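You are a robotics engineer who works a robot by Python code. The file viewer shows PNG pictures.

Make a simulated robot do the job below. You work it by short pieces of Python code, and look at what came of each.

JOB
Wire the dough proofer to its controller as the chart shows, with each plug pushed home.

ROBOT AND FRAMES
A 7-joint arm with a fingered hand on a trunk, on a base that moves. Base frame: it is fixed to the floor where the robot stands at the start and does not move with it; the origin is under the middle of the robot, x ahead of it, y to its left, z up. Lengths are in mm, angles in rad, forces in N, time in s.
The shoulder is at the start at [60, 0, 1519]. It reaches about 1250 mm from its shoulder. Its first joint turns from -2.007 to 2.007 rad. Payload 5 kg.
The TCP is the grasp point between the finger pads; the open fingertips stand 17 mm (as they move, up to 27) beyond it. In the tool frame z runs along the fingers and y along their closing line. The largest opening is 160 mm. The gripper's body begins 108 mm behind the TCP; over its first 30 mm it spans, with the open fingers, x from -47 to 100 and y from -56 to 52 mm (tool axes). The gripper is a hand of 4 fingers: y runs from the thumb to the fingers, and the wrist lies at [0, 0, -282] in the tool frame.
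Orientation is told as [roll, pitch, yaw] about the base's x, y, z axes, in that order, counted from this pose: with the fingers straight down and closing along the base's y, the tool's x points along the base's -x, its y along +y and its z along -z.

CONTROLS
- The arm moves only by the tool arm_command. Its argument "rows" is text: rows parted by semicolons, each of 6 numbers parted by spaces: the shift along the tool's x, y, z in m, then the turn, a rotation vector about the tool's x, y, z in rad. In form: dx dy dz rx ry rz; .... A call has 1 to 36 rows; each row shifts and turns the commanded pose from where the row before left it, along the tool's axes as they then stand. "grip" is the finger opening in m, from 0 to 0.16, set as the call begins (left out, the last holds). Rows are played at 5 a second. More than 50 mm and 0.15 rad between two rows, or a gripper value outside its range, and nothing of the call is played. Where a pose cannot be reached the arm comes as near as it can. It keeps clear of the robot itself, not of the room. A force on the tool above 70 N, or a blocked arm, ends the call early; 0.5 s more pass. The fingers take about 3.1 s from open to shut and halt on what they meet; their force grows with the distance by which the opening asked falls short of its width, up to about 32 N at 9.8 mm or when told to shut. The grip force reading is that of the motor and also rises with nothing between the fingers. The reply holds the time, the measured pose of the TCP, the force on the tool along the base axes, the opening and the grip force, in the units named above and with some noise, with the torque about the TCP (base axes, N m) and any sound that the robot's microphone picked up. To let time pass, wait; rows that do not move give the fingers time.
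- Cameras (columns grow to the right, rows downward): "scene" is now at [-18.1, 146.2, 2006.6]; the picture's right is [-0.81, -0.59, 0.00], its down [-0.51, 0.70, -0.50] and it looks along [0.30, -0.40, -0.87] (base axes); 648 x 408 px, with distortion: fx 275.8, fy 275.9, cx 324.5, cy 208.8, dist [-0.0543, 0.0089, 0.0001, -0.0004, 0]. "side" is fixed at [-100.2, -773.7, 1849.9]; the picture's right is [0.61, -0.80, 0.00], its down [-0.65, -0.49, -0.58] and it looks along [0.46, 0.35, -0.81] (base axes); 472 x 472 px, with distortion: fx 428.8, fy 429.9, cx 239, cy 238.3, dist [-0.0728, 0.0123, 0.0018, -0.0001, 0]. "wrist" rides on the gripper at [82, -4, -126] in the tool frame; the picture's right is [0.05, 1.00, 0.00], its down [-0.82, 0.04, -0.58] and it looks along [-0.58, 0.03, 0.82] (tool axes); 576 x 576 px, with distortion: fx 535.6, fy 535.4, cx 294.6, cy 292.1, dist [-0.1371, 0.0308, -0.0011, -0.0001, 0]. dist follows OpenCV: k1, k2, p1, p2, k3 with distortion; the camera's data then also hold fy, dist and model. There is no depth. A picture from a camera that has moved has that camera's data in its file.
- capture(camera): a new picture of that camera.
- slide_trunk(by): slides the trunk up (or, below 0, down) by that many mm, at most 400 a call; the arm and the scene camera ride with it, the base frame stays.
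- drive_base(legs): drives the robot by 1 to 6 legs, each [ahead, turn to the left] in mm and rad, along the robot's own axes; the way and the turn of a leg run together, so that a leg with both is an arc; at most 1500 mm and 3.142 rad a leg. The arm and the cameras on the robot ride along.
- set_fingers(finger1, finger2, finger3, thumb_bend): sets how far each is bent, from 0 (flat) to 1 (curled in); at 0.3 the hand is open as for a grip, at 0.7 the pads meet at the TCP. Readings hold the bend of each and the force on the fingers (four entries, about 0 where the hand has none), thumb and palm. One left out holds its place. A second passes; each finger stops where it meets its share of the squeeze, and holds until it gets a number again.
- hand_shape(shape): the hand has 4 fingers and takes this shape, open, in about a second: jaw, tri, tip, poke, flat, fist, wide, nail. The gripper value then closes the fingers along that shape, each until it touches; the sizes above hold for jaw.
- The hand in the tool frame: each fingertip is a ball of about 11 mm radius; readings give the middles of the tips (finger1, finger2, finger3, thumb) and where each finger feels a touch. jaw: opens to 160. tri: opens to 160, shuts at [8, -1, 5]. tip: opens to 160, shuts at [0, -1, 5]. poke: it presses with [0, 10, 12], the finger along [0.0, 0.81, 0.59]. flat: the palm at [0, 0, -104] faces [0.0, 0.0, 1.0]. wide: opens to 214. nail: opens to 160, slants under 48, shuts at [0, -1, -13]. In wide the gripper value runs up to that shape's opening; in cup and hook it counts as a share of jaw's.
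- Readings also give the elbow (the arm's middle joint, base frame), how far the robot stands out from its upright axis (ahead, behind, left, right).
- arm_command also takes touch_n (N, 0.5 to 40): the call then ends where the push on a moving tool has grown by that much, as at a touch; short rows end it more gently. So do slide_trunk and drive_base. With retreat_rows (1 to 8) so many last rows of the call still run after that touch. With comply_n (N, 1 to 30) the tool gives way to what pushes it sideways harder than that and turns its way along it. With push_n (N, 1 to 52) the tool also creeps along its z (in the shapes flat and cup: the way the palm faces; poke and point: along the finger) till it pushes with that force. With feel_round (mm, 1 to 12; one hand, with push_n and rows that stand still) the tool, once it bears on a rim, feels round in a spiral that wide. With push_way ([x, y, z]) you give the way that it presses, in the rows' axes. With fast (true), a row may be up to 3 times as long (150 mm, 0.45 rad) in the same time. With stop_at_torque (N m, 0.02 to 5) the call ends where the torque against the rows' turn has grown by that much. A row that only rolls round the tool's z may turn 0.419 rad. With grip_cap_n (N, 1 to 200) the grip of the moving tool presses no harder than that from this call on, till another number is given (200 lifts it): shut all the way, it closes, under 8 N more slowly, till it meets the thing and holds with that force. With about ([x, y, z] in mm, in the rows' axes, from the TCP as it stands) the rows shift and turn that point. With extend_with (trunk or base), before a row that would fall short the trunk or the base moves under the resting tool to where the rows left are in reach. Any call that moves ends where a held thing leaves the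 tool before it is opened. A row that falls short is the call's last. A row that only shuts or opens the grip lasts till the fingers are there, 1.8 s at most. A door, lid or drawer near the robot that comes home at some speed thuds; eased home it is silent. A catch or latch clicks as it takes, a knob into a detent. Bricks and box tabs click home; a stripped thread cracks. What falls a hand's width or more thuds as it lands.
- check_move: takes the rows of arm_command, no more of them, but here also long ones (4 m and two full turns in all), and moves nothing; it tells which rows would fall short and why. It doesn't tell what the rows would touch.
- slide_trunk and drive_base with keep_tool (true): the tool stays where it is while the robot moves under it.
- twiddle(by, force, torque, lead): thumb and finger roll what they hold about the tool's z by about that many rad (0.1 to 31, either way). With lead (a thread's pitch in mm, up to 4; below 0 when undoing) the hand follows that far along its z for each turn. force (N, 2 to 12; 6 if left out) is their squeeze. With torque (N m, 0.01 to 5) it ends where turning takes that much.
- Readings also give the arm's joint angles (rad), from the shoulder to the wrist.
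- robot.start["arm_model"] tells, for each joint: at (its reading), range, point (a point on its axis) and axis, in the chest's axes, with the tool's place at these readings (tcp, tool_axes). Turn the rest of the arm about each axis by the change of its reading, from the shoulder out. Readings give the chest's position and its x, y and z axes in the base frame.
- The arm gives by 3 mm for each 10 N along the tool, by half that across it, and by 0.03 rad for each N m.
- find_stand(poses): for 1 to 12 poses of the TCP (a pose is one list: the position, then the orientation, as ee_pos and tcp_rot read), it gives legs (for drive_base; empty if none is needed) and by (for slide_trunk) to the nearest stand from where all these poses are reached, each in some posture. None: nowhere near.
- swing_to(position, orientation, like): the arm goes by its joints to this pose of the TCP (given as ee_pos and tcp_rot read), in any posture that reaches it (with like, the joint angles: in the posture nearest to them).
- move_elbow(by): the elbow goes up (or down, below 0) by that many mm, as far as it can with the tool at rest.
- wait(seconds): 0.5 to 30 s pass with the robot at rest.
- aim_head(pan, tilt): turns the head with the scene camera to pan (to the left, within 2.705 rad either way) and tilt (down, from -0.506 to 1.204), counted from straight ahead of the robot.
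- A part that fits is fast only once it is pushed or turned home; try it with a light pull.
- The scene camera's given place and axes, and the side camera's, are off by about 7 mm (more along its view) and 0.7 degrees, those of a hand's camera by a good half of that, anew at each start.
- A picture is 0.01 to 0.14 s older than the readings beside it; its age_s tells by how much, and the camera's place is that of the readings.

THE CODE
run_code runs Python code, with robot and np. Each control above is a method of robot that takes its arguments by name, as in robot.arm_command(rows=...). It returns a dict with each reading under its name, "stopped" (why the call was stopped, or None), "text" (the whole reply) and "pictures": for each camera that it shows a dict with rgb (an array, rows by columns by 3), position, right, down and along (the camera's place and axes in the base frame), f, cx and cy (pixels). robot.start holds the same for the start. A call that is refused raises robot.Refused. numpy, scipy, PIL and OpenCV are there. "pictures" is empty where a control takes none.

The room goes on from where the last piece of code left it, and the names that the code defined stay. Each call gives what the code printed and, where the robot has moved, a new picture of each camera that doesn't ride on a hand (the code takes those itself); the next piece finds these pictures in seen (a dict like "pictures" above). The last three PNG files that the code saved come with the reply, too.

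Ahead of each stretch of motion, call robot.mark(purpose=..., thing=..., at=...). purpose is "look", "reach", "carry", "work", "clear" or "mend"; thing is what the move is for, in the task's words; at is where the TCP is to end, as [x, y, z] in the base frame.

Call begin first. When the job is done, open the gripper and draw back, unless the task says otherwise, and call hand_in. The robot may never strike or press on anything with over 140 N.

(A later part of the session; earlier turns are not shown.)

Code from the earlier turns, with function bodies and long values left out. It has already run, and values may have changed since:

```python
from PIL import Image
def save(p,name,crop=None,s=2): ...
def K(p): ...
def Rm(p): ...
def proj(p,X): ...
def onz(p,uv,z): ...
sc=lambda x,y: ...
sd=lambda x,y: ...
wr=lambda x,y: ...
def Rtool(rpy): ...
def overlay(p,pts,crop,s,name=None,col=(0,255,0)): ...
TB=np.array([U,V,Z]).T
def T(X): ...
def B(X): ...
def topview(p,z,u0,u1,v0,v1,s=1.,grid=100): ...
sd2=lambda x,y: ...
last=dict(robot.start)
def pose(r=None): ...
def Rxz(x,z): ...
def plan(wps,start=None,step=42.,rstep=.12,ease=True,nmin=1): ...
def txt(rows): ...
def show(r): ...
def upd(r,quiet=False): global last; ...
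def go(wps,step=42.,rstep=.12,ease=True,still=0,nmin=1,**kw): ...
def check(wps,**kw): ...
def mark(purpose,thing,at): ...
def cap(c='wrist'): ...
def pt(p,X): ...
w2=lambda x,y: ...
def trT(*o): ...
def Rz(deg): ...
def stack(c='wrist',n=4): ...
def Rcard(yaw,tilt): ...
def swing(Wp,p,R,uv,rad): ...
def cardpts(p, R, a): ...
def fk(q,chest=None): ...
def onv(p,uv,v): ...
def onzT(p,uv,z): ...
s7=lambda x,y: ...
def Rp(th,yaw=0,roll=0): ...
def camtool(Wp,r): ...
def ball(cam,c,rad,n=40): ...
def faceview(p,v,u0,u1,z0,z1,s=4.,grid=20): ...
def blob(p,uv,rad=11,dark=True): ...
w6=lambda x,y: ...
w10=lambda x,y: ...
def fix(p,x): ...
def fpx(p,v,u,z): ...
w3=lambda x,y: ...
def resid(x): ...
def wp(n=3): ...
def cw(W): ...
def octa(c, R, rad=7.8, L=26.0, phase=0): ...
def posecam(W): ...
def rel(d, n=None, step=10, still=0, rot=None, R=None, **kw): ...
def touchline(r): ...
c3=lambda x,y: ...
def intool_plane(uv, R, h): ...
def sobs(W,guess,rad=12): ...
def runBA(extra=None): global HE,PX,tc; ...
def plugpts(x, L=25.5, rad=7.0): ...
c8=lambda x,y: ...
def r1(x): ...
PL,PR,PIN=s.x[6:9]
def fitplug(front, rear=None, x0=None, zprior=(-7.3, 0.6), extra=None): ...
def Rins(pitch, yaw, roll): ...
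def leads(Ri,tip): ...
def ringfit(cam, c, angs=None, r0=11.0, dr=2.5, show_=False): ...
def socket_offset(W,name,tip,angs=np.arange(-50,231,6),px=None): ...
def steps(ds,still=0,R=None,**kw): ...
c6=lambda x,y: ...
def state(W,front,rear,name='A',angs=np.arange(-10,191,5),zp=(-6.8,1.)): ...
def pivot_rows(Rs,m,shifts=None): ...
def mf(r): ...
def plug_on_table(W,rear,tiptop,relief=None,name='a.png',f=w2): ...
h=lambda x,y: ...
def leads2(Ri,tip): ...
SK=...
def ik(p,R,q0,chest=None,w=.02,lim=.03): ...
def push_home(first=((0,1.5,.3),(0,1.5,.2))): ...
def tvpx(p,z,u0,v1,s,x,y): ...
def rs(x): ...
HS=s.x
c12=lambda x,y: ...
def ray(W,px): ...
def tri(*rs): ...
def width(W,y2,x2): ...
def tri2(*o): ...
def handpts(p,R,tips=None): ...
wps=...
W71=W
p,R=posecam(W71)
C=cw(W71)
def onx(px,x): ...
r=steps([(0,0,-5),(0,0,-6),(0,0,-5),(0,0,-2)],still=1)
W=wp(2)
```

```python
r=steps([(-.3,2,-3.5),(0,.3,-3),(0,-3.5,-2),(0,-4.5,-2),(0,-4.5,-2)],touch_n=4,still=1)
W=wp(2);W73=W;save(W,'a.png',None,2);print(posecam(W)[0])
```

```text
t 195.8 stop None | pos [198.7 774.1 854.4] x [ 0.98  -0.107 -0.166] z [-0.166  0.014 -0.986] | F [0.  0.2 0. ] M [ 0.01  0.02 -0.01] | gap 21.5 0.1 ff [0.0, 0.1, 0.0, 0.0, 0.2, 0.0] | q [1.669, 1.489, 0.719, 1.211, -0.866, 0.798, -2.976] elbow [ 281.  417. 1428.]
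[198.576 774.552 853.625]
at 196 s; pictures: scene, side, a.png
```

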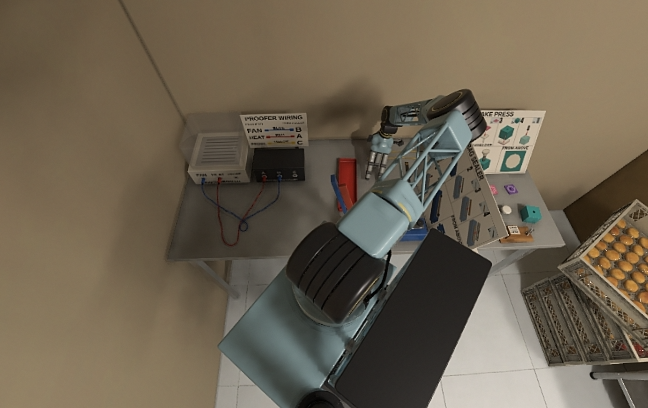

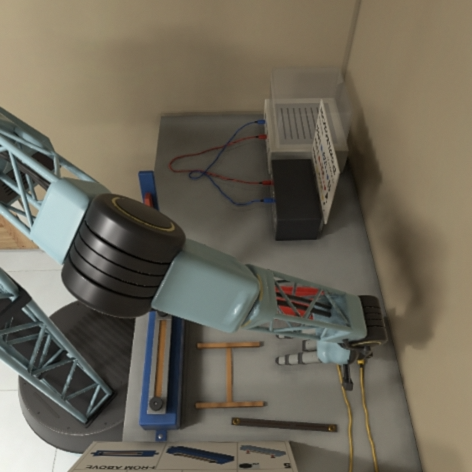

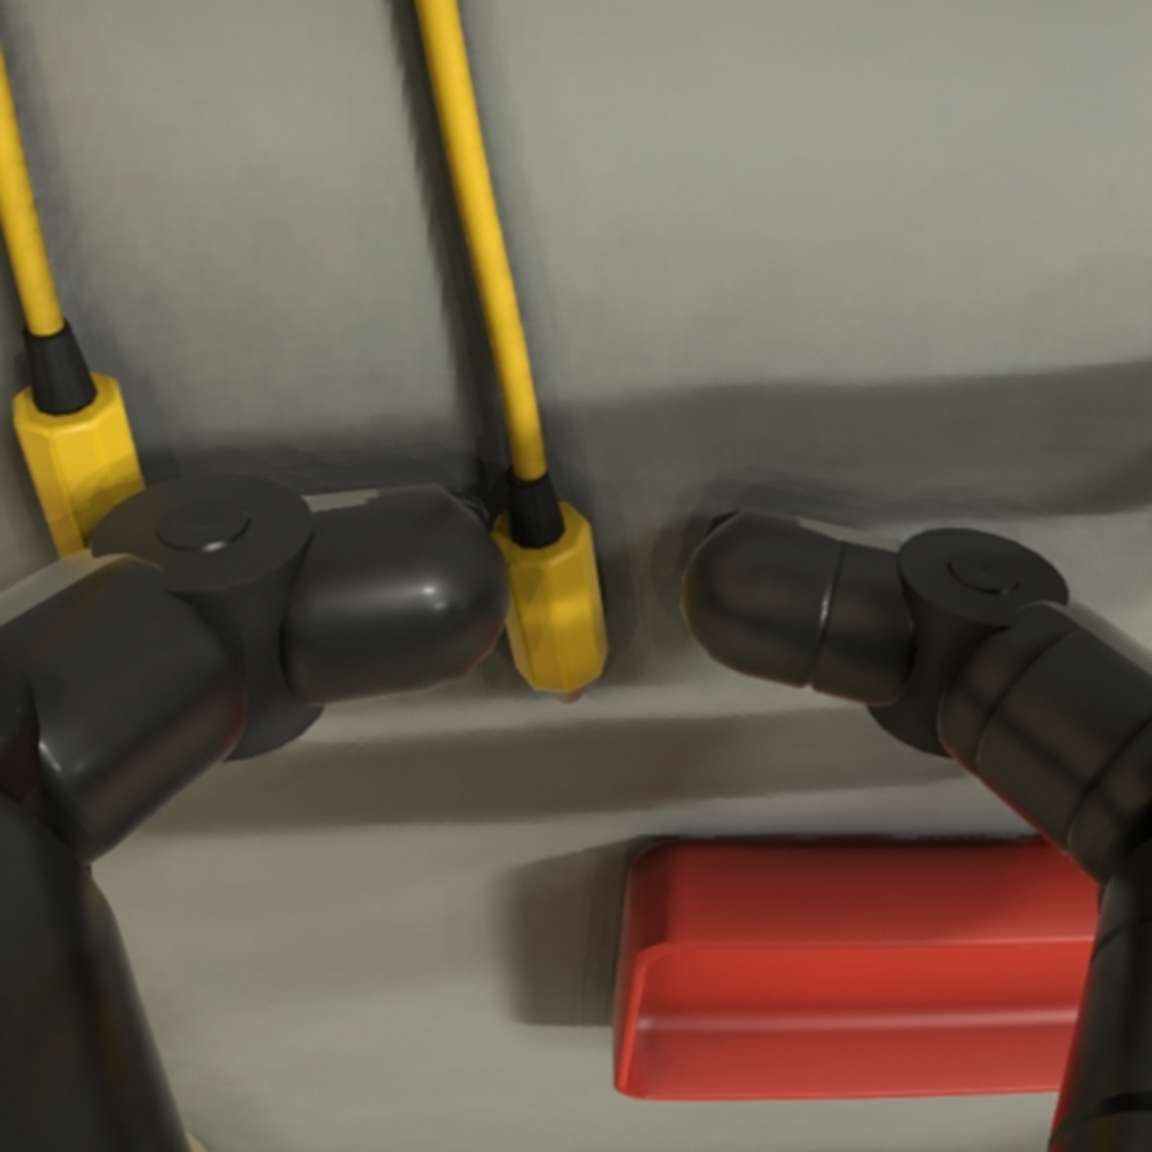

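```python
a,hd=plug_on_table(W73,(542,532),(571,702),(528,475))
p,R=posecam(W73);print('rear in tool',R.T@(a-p))
for y in(88,91,94):
    check([((197.5,776,852),Rp(10,y,0))],rstep=.03)
    q,e,er,pts=ik(np.array([197.5,776,851.]),Rp(10,y,0),np.array(last['joint angles']),w=.002,lim=.02);print(y,q.round(2),round(e,1),round(er,3),pts[3:6].round(0).tolist())
```

```text
rear [203.968 781.02  857.   ] tip [170.842 779.241 859.4  ] len 33.3 heading 93.7
rear in tool [ 4.044 -6.975 -4.158]
5 every row is in reach
fingertips at the last pose, as now bent (base frame): [[234.0, -649.0, 860.0], [318.0, -713.0, 863.0], [279.0, -613.0, 872.0], [345.0, -750.0, 866.0]]
88 [ 1.73  1.57  0.88  1.19 -1.06  0.9  -2.98] 0.0 0.0 [[302.0, 397.0, 1391.0], [310.0, 530.0, 1314.0], [247.0, 774.0, 1128.0]]
7 every row is in reach
fingertips at the last pose, as now bent (base frame): [[230.0, -655.0, 860.0], [318.0, -714.0, 863.0], [274.0, -616.0, 872.0], [346.0, -749.0, 866.0]]
91 [ 1.79  1.66  1.04  1.18 -1.24  1.01 -2.98] 0.0 0.0 [[316.0, 378.0, 1353.0], [321.0, 516.0, 1284.0], [247.0, 777.0, 1128.0]]
8 every row is in reach
fingertips at the last pose, as now bent (base frame): [[226.0, -660.0, 860.0], [317.0, -715.0, 863.0], [268.0, -619.0, 873.0], [347.0, -749.0, 866.0]]
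94 [ 1.86  1.84  1.34  1.19 -1.57  1.23 -2.98] 1.4 0.009 [[323.0, 346.0, 1275.0], [326.0, 490.0, 1223.0], [244.0, 778.0, 1129.0]]
at 196 s; pictures: scene, side, a.png
```

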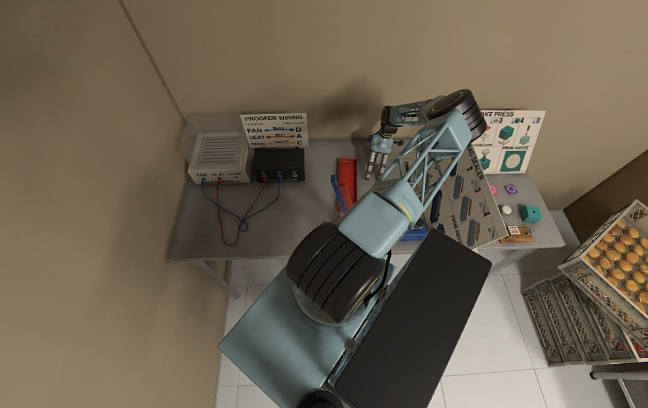

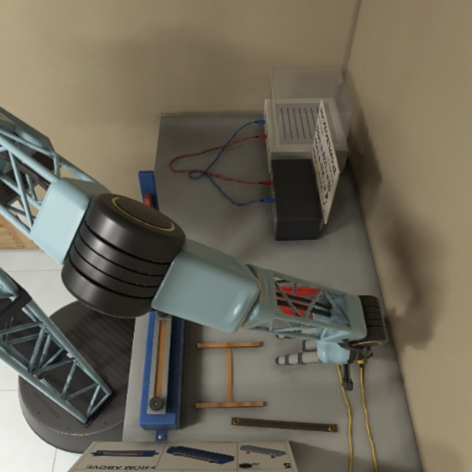

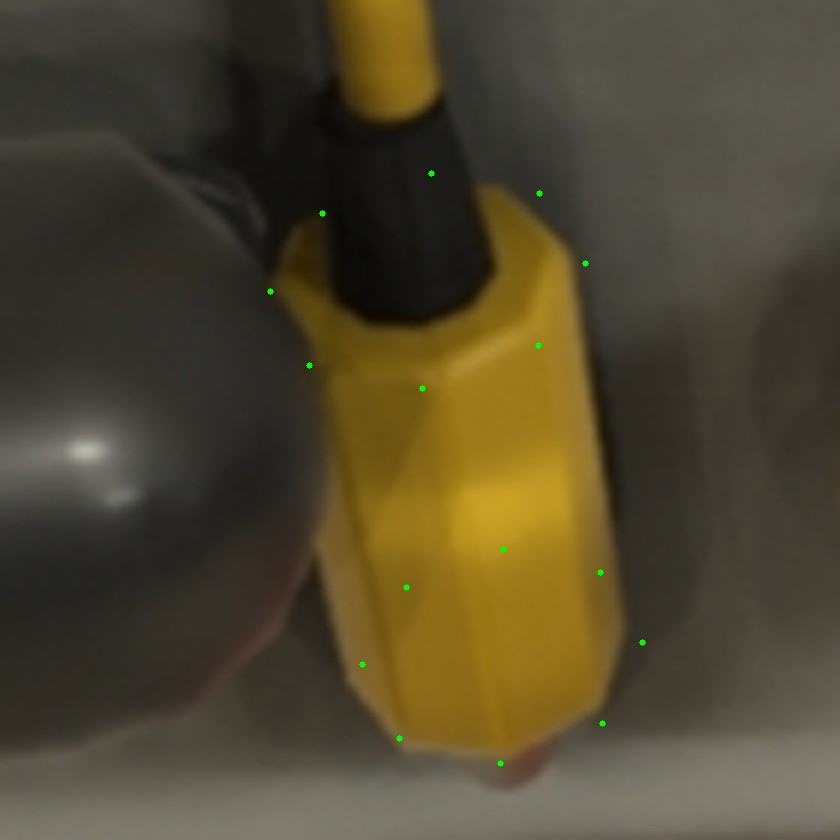

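```python
p,R=posecam(W73)
Rs=[Rz(k*1.05)@R for k in range(5)]
rows=pivot_rows(Rs,np.zeros(3),[(-.3,.3,-.4)]*4)+[np.r_[Rs[-1].T@np.array([0,0,-1.2])/1000,0,0,0]]*4
r=upd(robot.arm_command(rows=txt(rows),touch_n=4))
W=wp(2);W74=W;save(W,'a.png',None,2);print(posecam(W)[0],r['fingertips'])
```

```text
t 198.1 stop stopped in row 8: the force on the tool changed by as much as was asked; the commanded pose now lies on the row's line, as far along as the tool got | pos [197.8 776.6 849.3] x [ 0.985 -0.041 -0.167] z [-0.168 -0.004 -0.986] | F [-0.7  0.1  0.7] M [-0.09 -0.05 -0.02] | gap 21.2 0.1 ff [1.1, 0.0, 0.0, 0.1, 0.1, 0.0] | q [1.693, 1.531, 0.803, 1.185, -0.962, 0.869, -3.009] elbow [ 290.  410. 1404.]
  >> touch: [[31.6, 122.3, -3.9], -, -, -]
[198.26  775.251 849.742] [[29.8, 122.4, -12.6], [-0.4, 21.5, -10.7], [-29.9, 124.9, -15.0], [-0.2, -23.5, -14.8]]
at 198 s; pictures: scene, side, a.png
```

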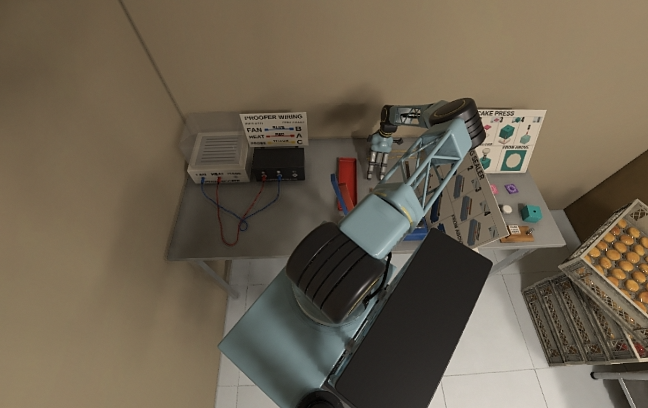

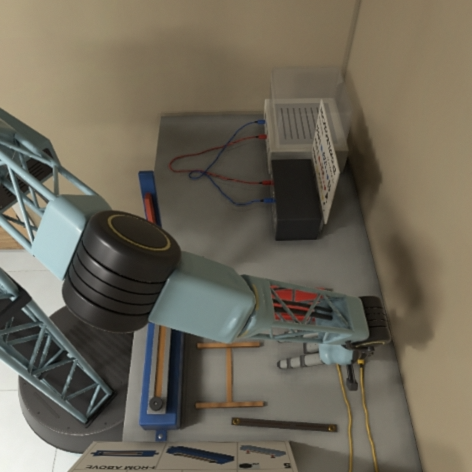

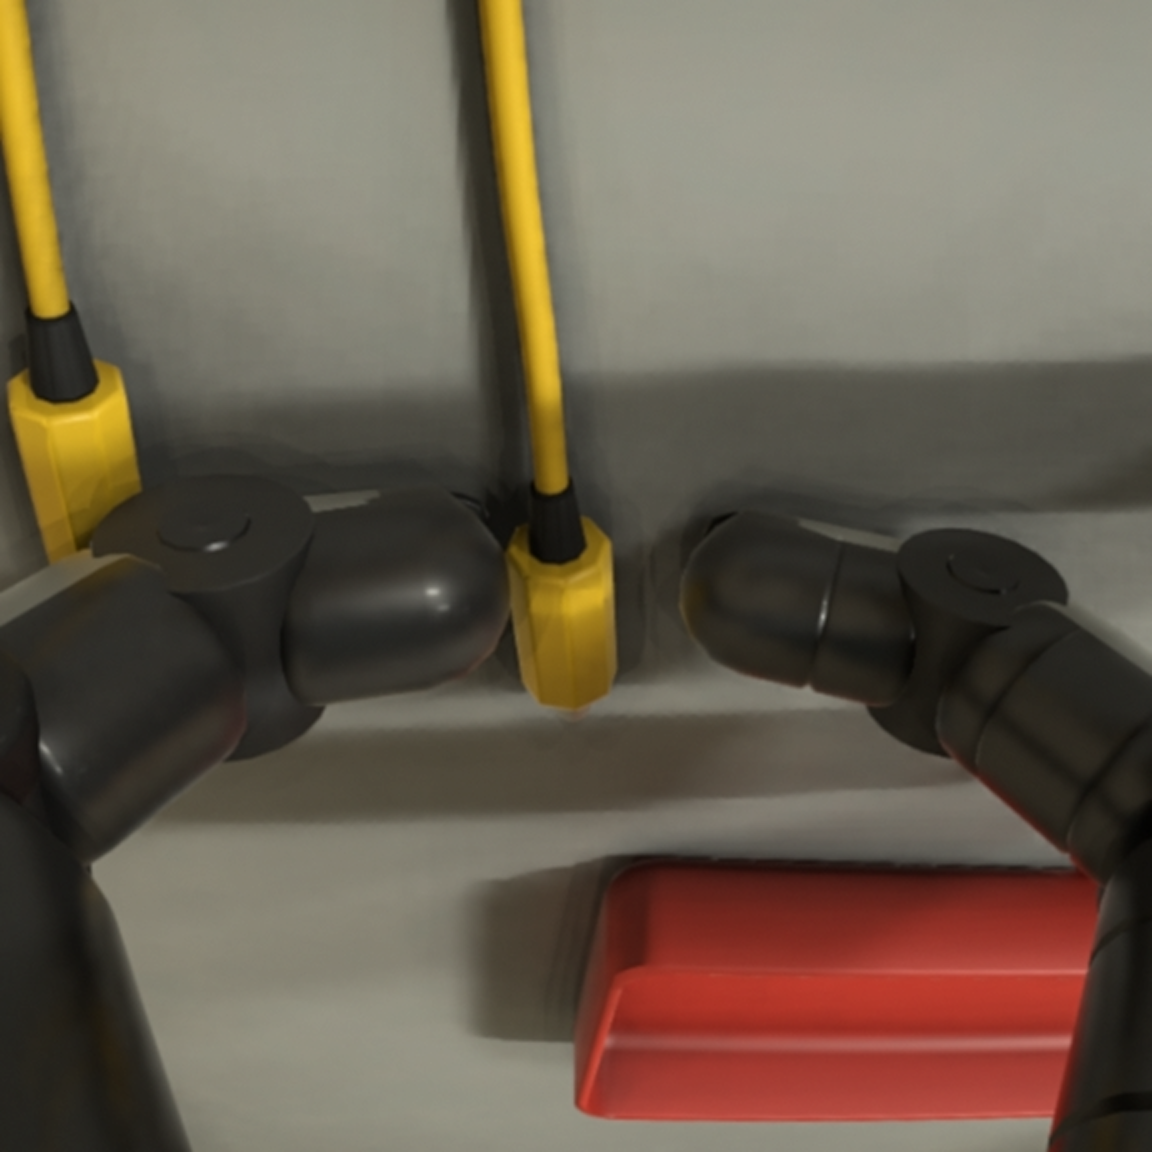

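```python
r=upd(robot.arm_command(rows=txt(np.zeros((5,6))),grip=0.0,grip_cap_n=6,push_n=5));print(r['fingertips'])
W75=wp(1)
mark('carry','yellow lead, first plug to socket C',(-180,625,889))
r=steps([(0,-1,6),(1,-2,8),(2,-3,10),(3,-3,12),(4,-3,12)],grip_cap_n=32,still=1);print(r['fingertips'])
W76=wp();print(posecam(W76)[0]);save(W75,'a.png',(230,230,350,410),6);save(W76,'b.png',(230,230,350,410),6)
```

```text
t 200.2 stop None | pos [195.4 773.5 852.6] x [ 0.986 -0.045 -0.162] z [-0.164 -0.03  -0.986] | F [ 0.4 -4.2  8.8] M [-1.04 -0.13  0.01] | gap 7.7 6.2 ff [7.2, 4.7, 2.1, 0.0, 4.8, 0.1] | q [1.682, 1.531, 0.801, 1.168, -0.951, 0.901, -3.012] elbow [ 285.  413. 1402.]
  >> touch: [[31.8, 114.5, 0.7], [0.1, 4.9, -9.6], [-29.6, 100.5, 11.5], [0.1, -8.0, -11.6]]
[[29.7, 114.2, -6.9], [0.0, 13.6, -12.0], [-29.7, 100.3, 2.1], [0.0, -18.4, -13.8]]
t 201.7 stop None | pos [206.2 763.3 897.2] x [ 0.985 -0.038 -0.168] z [-0.168 -0.001 -0.986] | F [-0.6 -0.9  0.3] M [-0.04 -0.03  0.  ] | gap 4.5 14.3 ff [0.1, 12.2, 0.0, 0.0, 12.2, 0.0] | q [1.74, 1.443, 0.808, 1.286, -0.942, 0.867, -2.995] elbow [ 306.  390. 1447.]
  >> touch: [-, [0.3, 4.5, -9.2], -, [1.2, -8.2, -10.2]]
[[30.0, 98.3, 3.9], [0.4, 11.8, -11.2], [-29.7, 92.5, 5.0], [0.0, -16.8, -14.5]]
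[206.922 762.138 897.32 ]
at 202 s; pictures: scene, side, a.png, b.png
```

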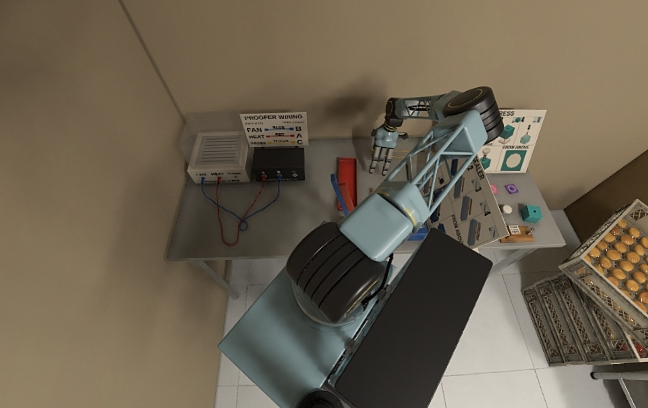

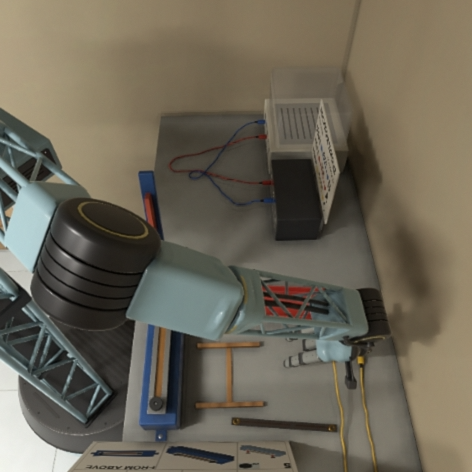

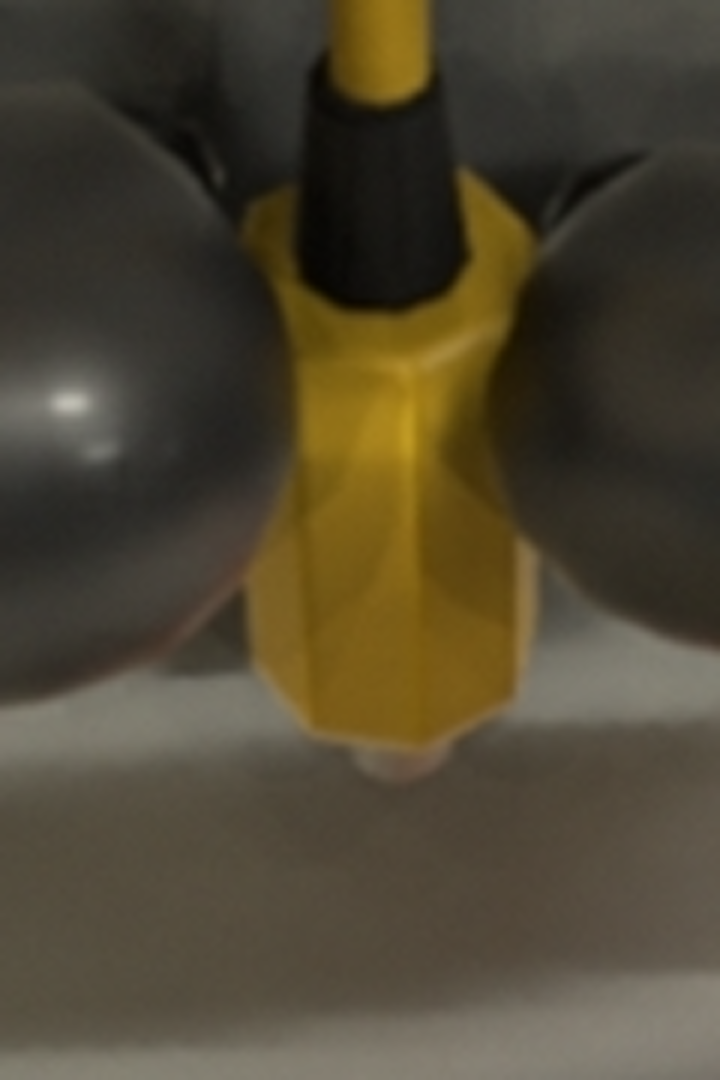

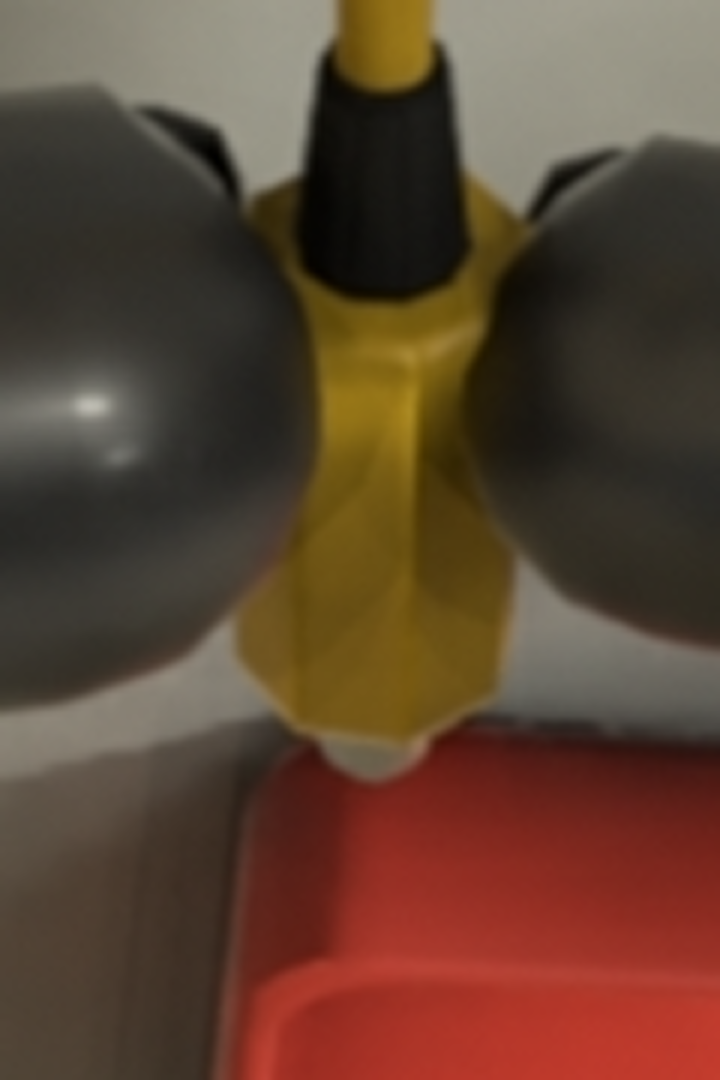

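```python
xp,axp=fitplug({0:c6(236,655),1:c6(296,730),2:c6(408,746),3:c6(497,697)},{2:c6(412,356)},x0=[4,0,-7.5,.13,0,-.25],zprior=(-7.2,.4))
tip=xp[:3]+axp*(PL+PIN)
wps=[((240,745,990),Rp(10,78,0)),((245,730,1110),Rp(10,66,0)),((150,705,1165),Rp(10,52,0))]
check(wps)
r=go(wps,step=34,grip=0.0,grip_cap_n=32)
D=fix(stack('side',3),HS);save(D,'a.png',(170,230,450,472),4)
S=stack('scene',4);save(S,'b.png',(280,90,520,250),5)
W=wp(2);W77=W;save(W,'c.png',None,2)
```

```text
rear [ 5.342 -1.206 -7.93 ] pitch/yaw/roll [  8.807   2.883 -11.191] tip [-28.467   0.517  -2.692] cost 1.4 sd [0.371 0.183 0.456 0.009 0.007 0.016]
10 every row is in reach
fingertips at the last pose, as now bent (base frame): [[293.0, -546.0, 1155.0], [321.0, -631.0, 1175.0], [352.0, -551.0, 1164.0], [321.0, -660.0, 1178.0]]
t 204.6 stop None | pos [ 150.1  705.4 1163.6] x [ 0.778 -0.604 -0.175] z [-0.138  0.108 -0.985] | F [-0.  -0.2  0.1] M [-0.02  0.01  0.03] | gap 4.0 14.5 ff [0.1, 22.6, 0.0, 0.1, 22.4, 0.0] | q [1.782, 0.848, 0.754, 1.758, -0.585, 0.721, -2.379] elbow [ 239.  311. 1724.]
  >> touch: [-, [-1.2, 5.1, -7.2], -, [0.4, -6.7, -10.0]]
at 207 s; pictures: scene, side, a.png, b.png, c.png
```

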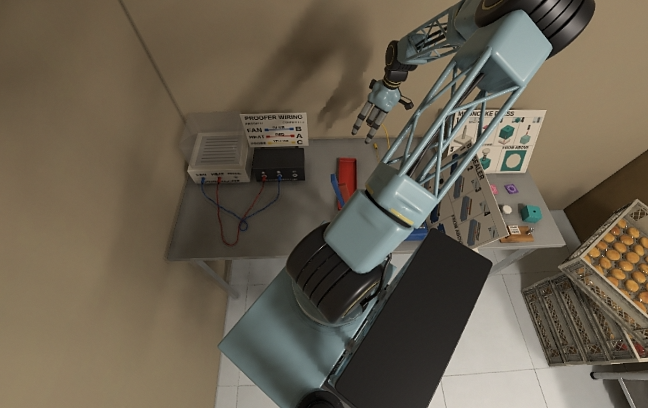

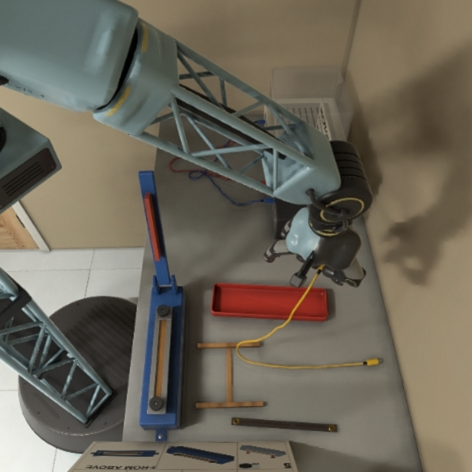

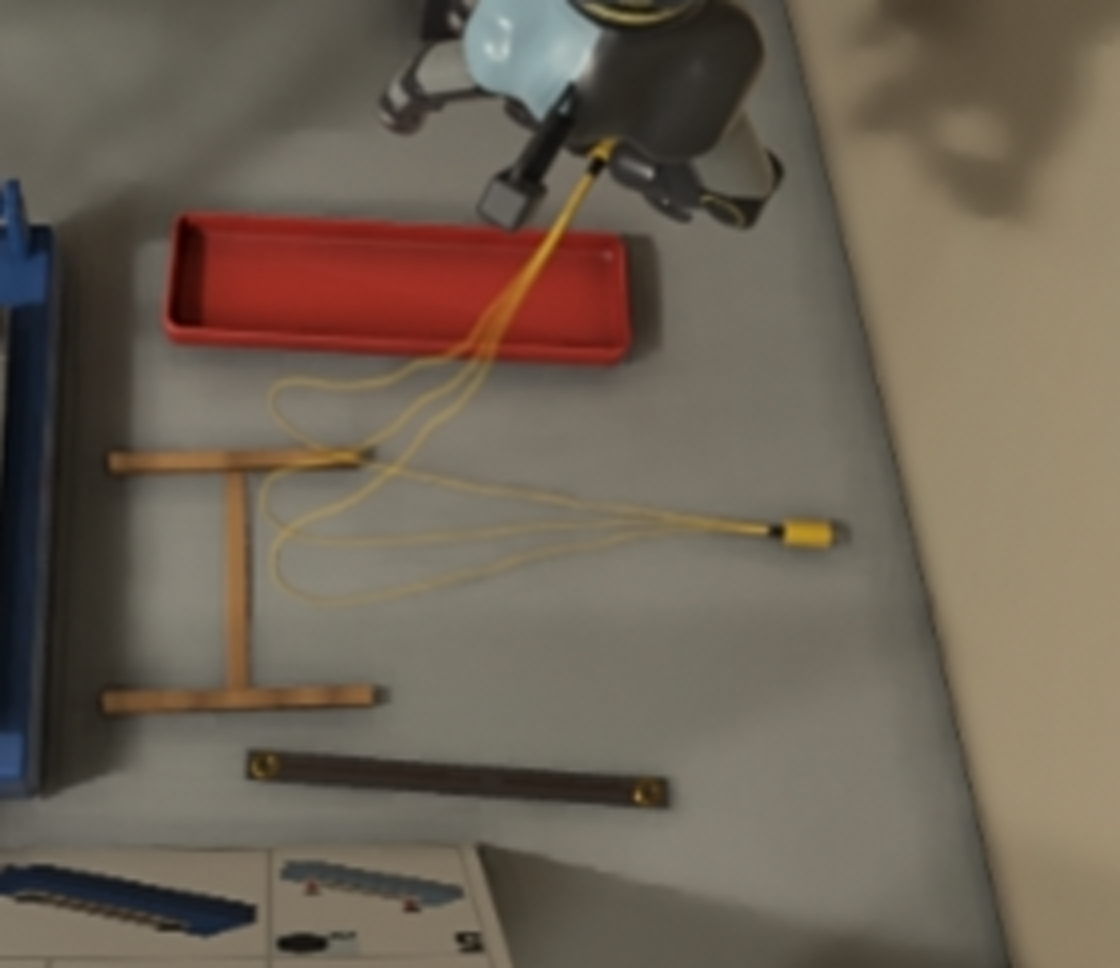

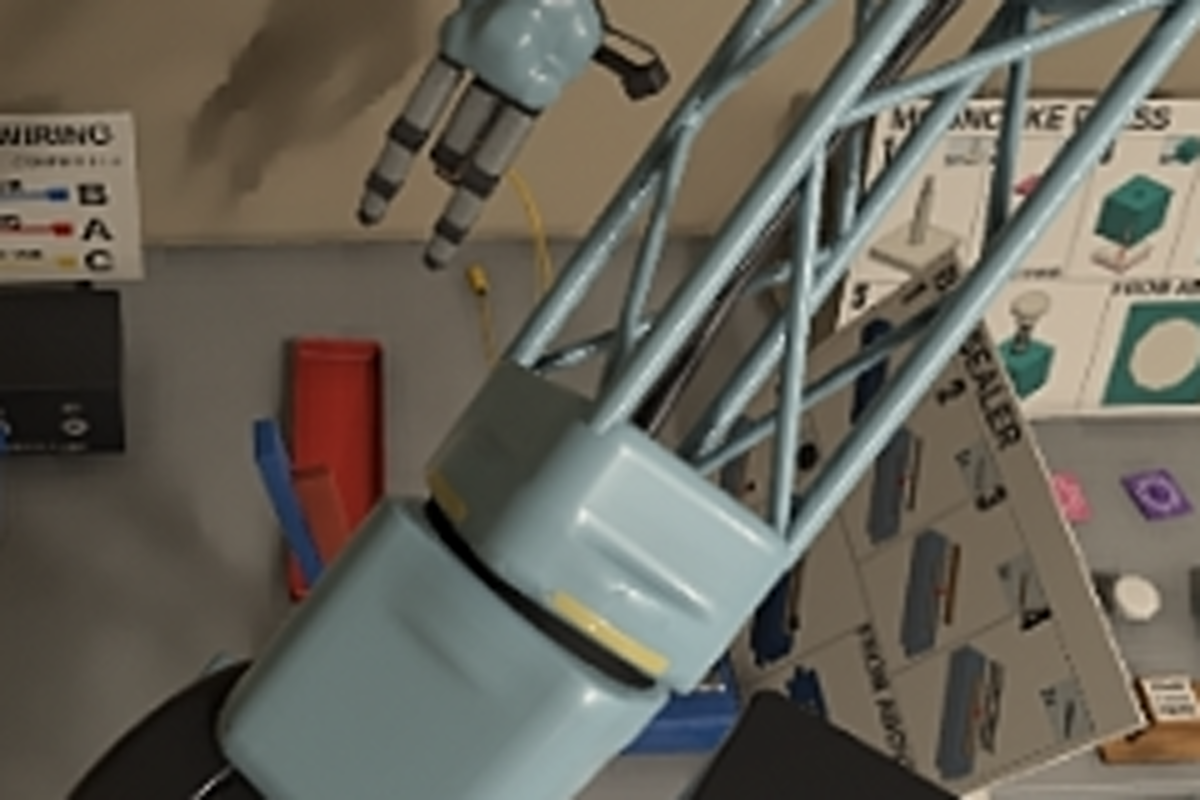

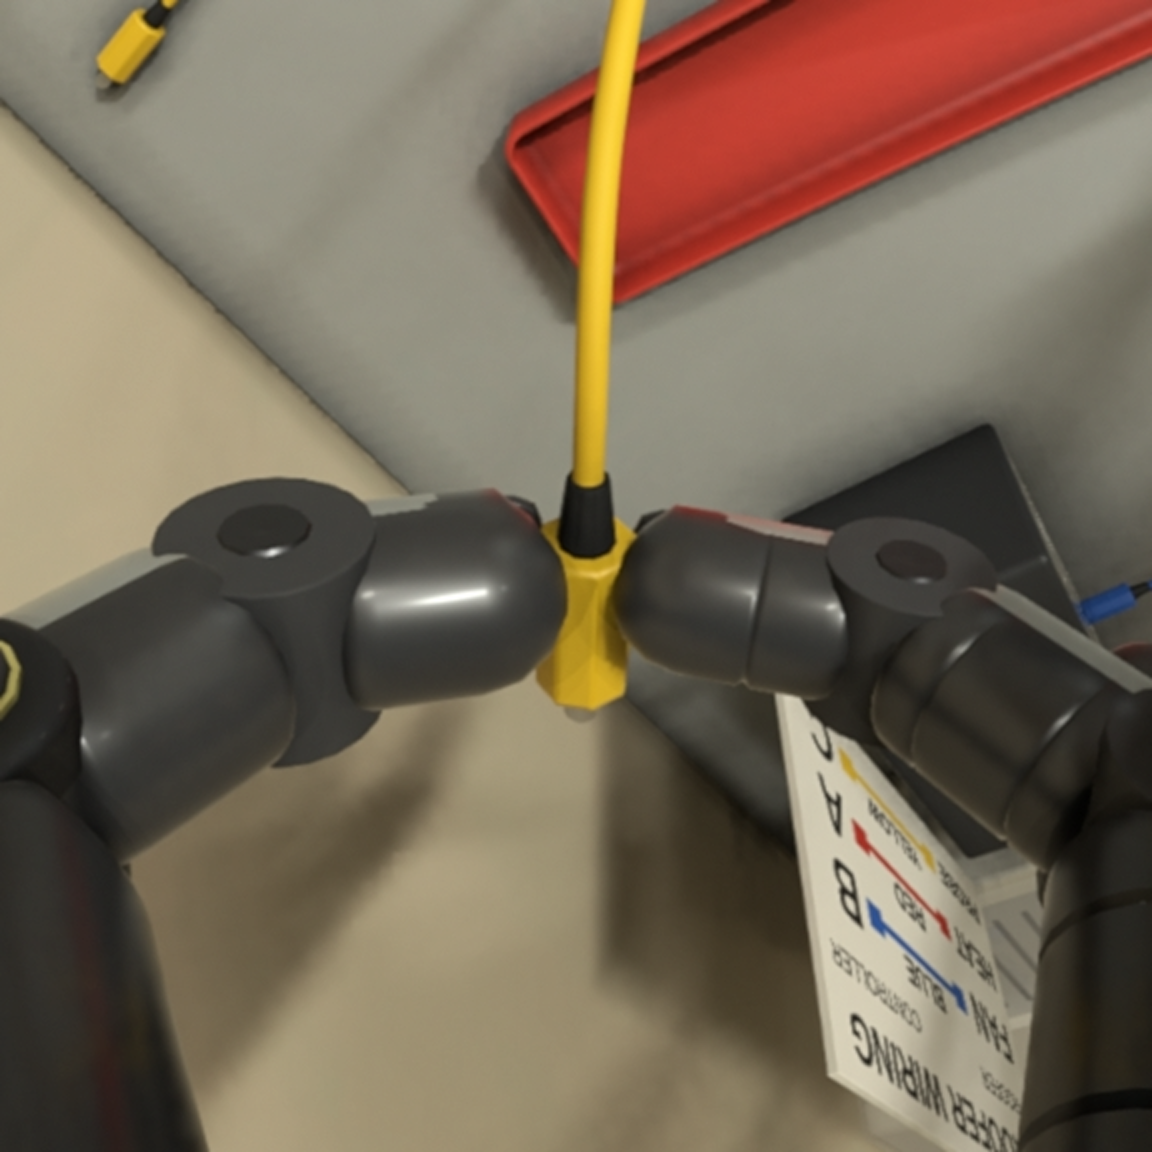

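```python
r=upd(robot.set_fingers(finger1=0.0,finger3=0.0))
Ri=Rins(7.5,2,32);tgt=SK['C']+[0,-8,0]-Ri@tip;print(tgt)
wps=[((10,660,1150),Rp(10,34,6)),((-120,595,1060),Rp(9,14,20)),((-175,590,945),Rp(8,3,30)),(tgt+[0,-12,3],Ri),(tgt,Ri)]
check(wps)
r=go(wps,step=30,still=1);print(r['fingertips'])
W=wp(3);W78=W;save(W,'a.png',(230,230,350,430),6);save(W,'c.png',None,2)
D=fix(stack('side',3),HS);Image.fromarray(topview(D,857,-300,480,400,940,1.6,50)).save('b.png')
d=socket_offset(W78,'C',tip,np.arange(-75,195,6))
```

```text
t 208.7 stop None | pos [ 150.3  705.7 1163.4] x [ 0.779 -0.602 -0.175] z [-0.141  0.104 -0.985] | F [-0.5  1.  -0.4] M [0.03 0.02 0.  ] | gap 130.5 12.5 ff [0.0, 13.1, 0.1, 0.0, 12.9, 0.0] | q [1.784, 0.852, 0.756, 1.756, -0.583, 0.724, -2.382] elbow [ 239.  310. 1719.]
  >> touch: [-, [0.0, 4.7, -9.4], -, [1.0, -8.0, -10.5]]
[-180.394  622.427  889.044]
15 every row is in reach
fingertips at the last pose, as now bent (base frame): [[592.0, -289.0, 965.0], [532.0, -371.0, 904.0], [624.0, -340.0, 969.0], [511.0, -386.0, 890.0]]
t 213.2 stop None | pos [-179.1  623.8  887.1] x [-0.098 -0.991 -0.096] z [-0.523  0.133 -0.842] | F [ 0.7 -0.9 -0.4] M [ 0.01 -0.02  0.01] | gap 130.6 12.4 ff [0.1, 12.6, 0.1, 0.0, 12.7, 0.0] | q [1.454, 1.304, 0.6, 1.925, -0.3, 0.037, -1.559] elbow [ 192.  466. 1514.]
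  >> touch: [-, [-0.3, 4.6, -8.2], -, [0.8, -7.7, -10.2]]
[[29.8, 126.7, -15.7], [-0.4, 12.3, -12.1], [-29.5, 126.1, -16.5], [-0.1, -17.4, -13.1]]
socket [-177.113  658.548  895.354] ring 10.979 tip [-174.33   650.889  892.599] offset [-2.783  7.659  2.754] (plane-based [-2.669  7.411  2.915] )
at 213 s; pictures: scene, side, a.png, c.png, b.png
```

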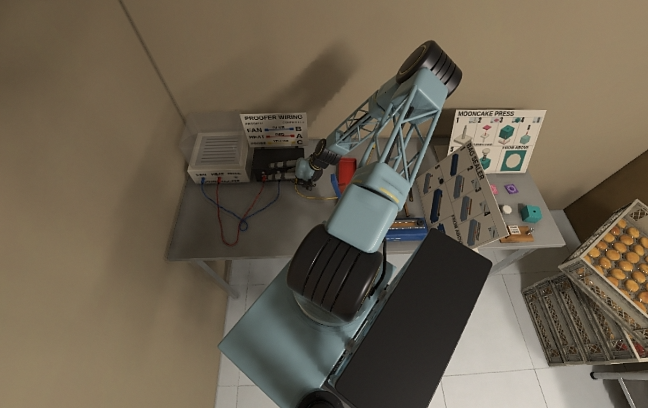

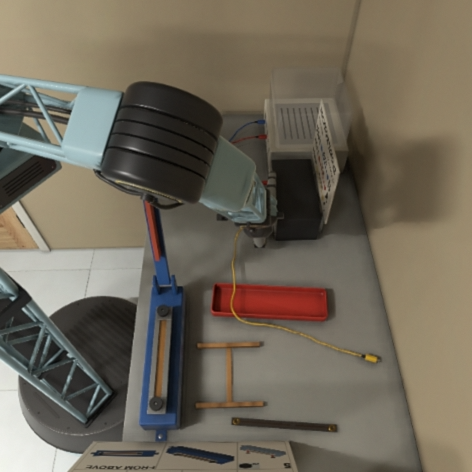

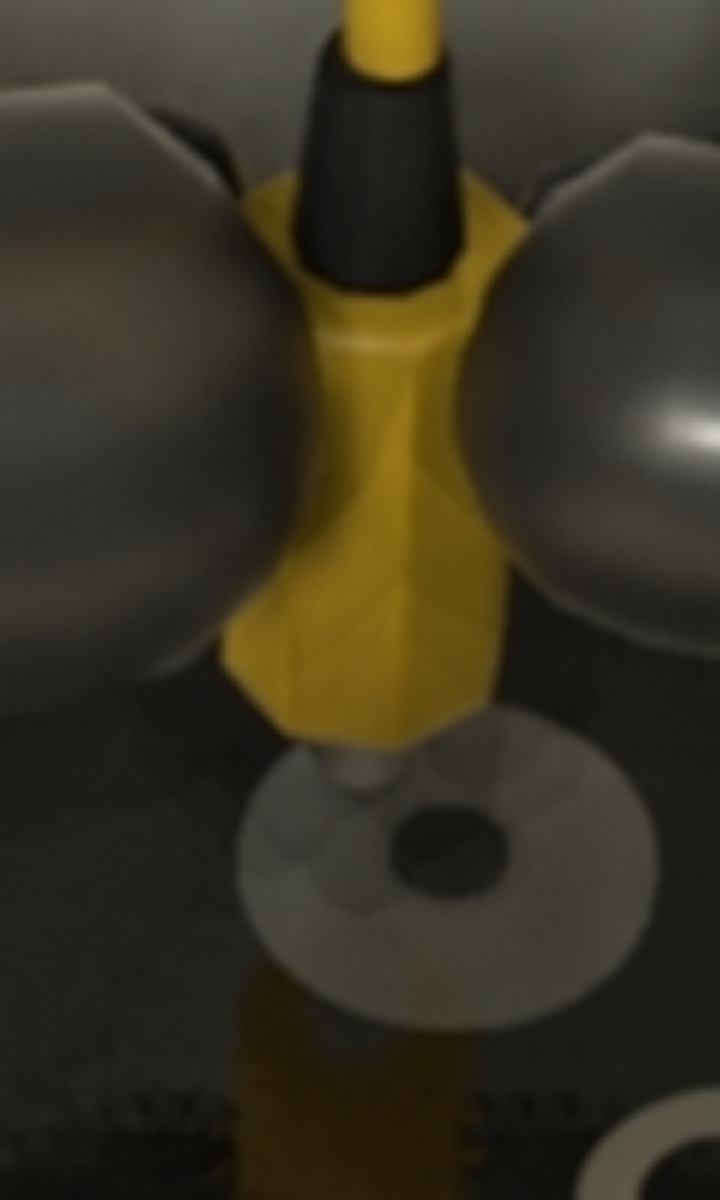

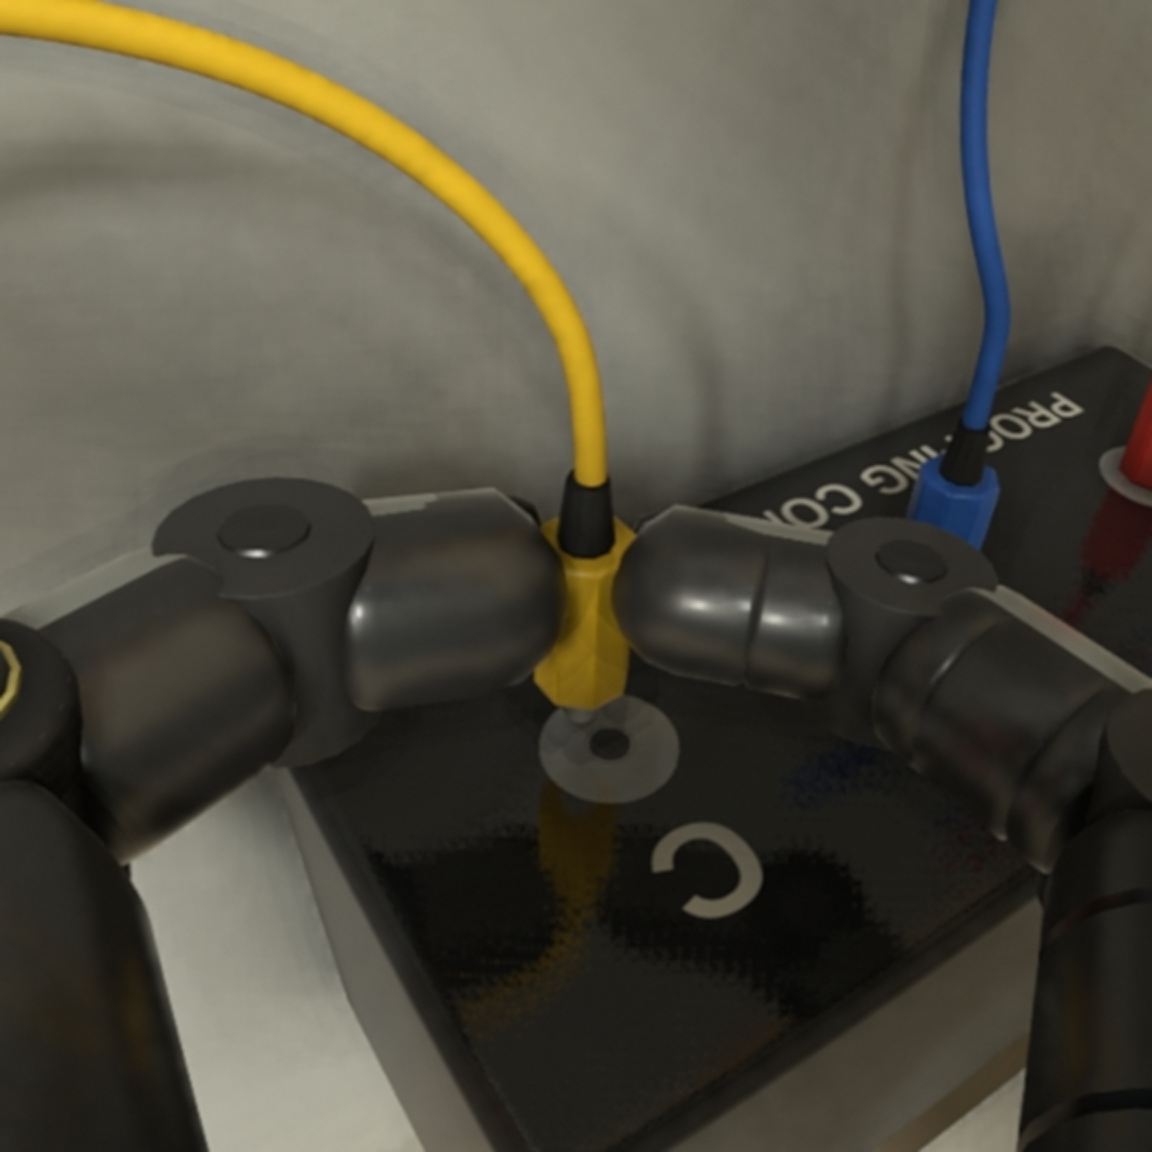

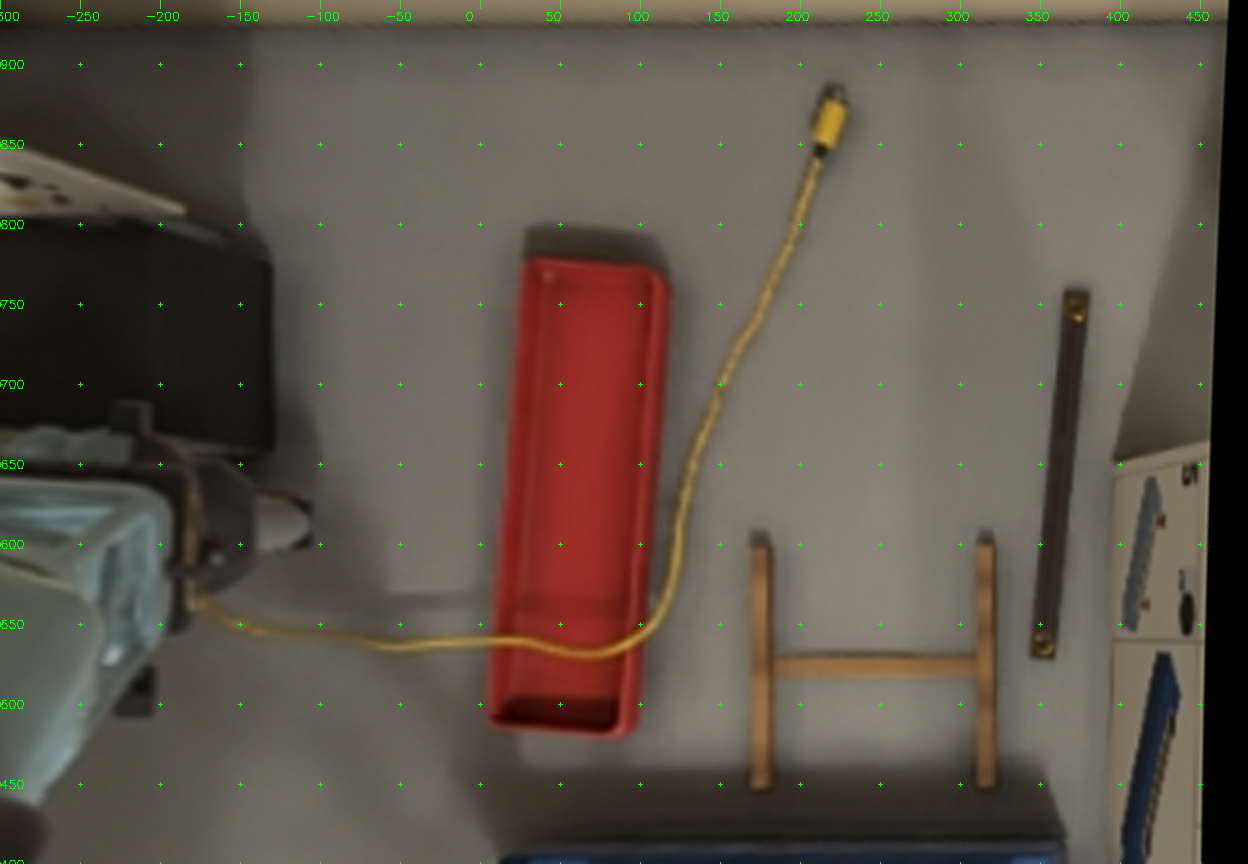

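```python
xp,axp=fitplug({0:c6(221,660),1:c6(283,736),2:c6(399,751),3:c6(490,703)},{2:c6(415,347)},x0=xp,zprior=(-7.2,.4))
tip=xp[:3]+axp*(PL+PIN);print(np.degrees(posecam(W78)[1]@axp))
d=socket_offset(W78,'C',tip,np.arange(-60,200,5),px=c6(447,862))
```

```text
rear [ 5.677 -1.222 -7.973] pitch/yaw/roll [  7.089   1.545 -12.428] tip [-28.305  -0.299  -3.747] cost 0.9 sd [0.361 0.182 0.447 0.009 0.007 0.017]
[ 0.431 57.29   0.351]
socket [-177.058  658.418  895.423] ring 10.99 tip [-173.101  650.564  893.035] offset [-3.957  7.854  2.388] (plane-based [-3.902  7.736  2.465] )
at 213 s; pictures: none, as the robot has not moved
```

```python
mark('work','yellow plug into socket C',(-183,640,890))
r=steps([(-1.5,1.5,1),(-1.5,1.7,.9),(-.95,1.6,.5),(0,1,0)],still=1)
W=wp(3);W79=W;save(W,'a.png',(230,230,350,430),6)
d=socket_offset(W79,'C',tip,np.arange(-35,205,5))
```

```text
t 214.2 stop None | pos [-183.9  630.6  890.3] x [-0.098 -0.99  -0.098] z [-0.523  0.135 -0.842] | F [0.6 0.4 0.8] M [-0.01  0.02  0.  ] | gap 130.6 12.8 ff [0.0, 12.5, 0.0, 0.1, 12.7, 0.0] | q [1.443, 1.302, 0.604, 1.915, -0.295, 0.042, -1.552] elbow [ 188.  472. 1514.]
  >> touch: [-, [0.2, 5.6, -8.2], -, [1.2, -7.6, -9.6]]
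socket [-176.766  657.678  894.87 ] ring 11.054 tip [-177.387  654.987  894.363] offset [0.621 2.691 0.507] (plane-based [0.347 3.313 0.08 ] )
at 214 s; pictures: scene, side, a.png
```

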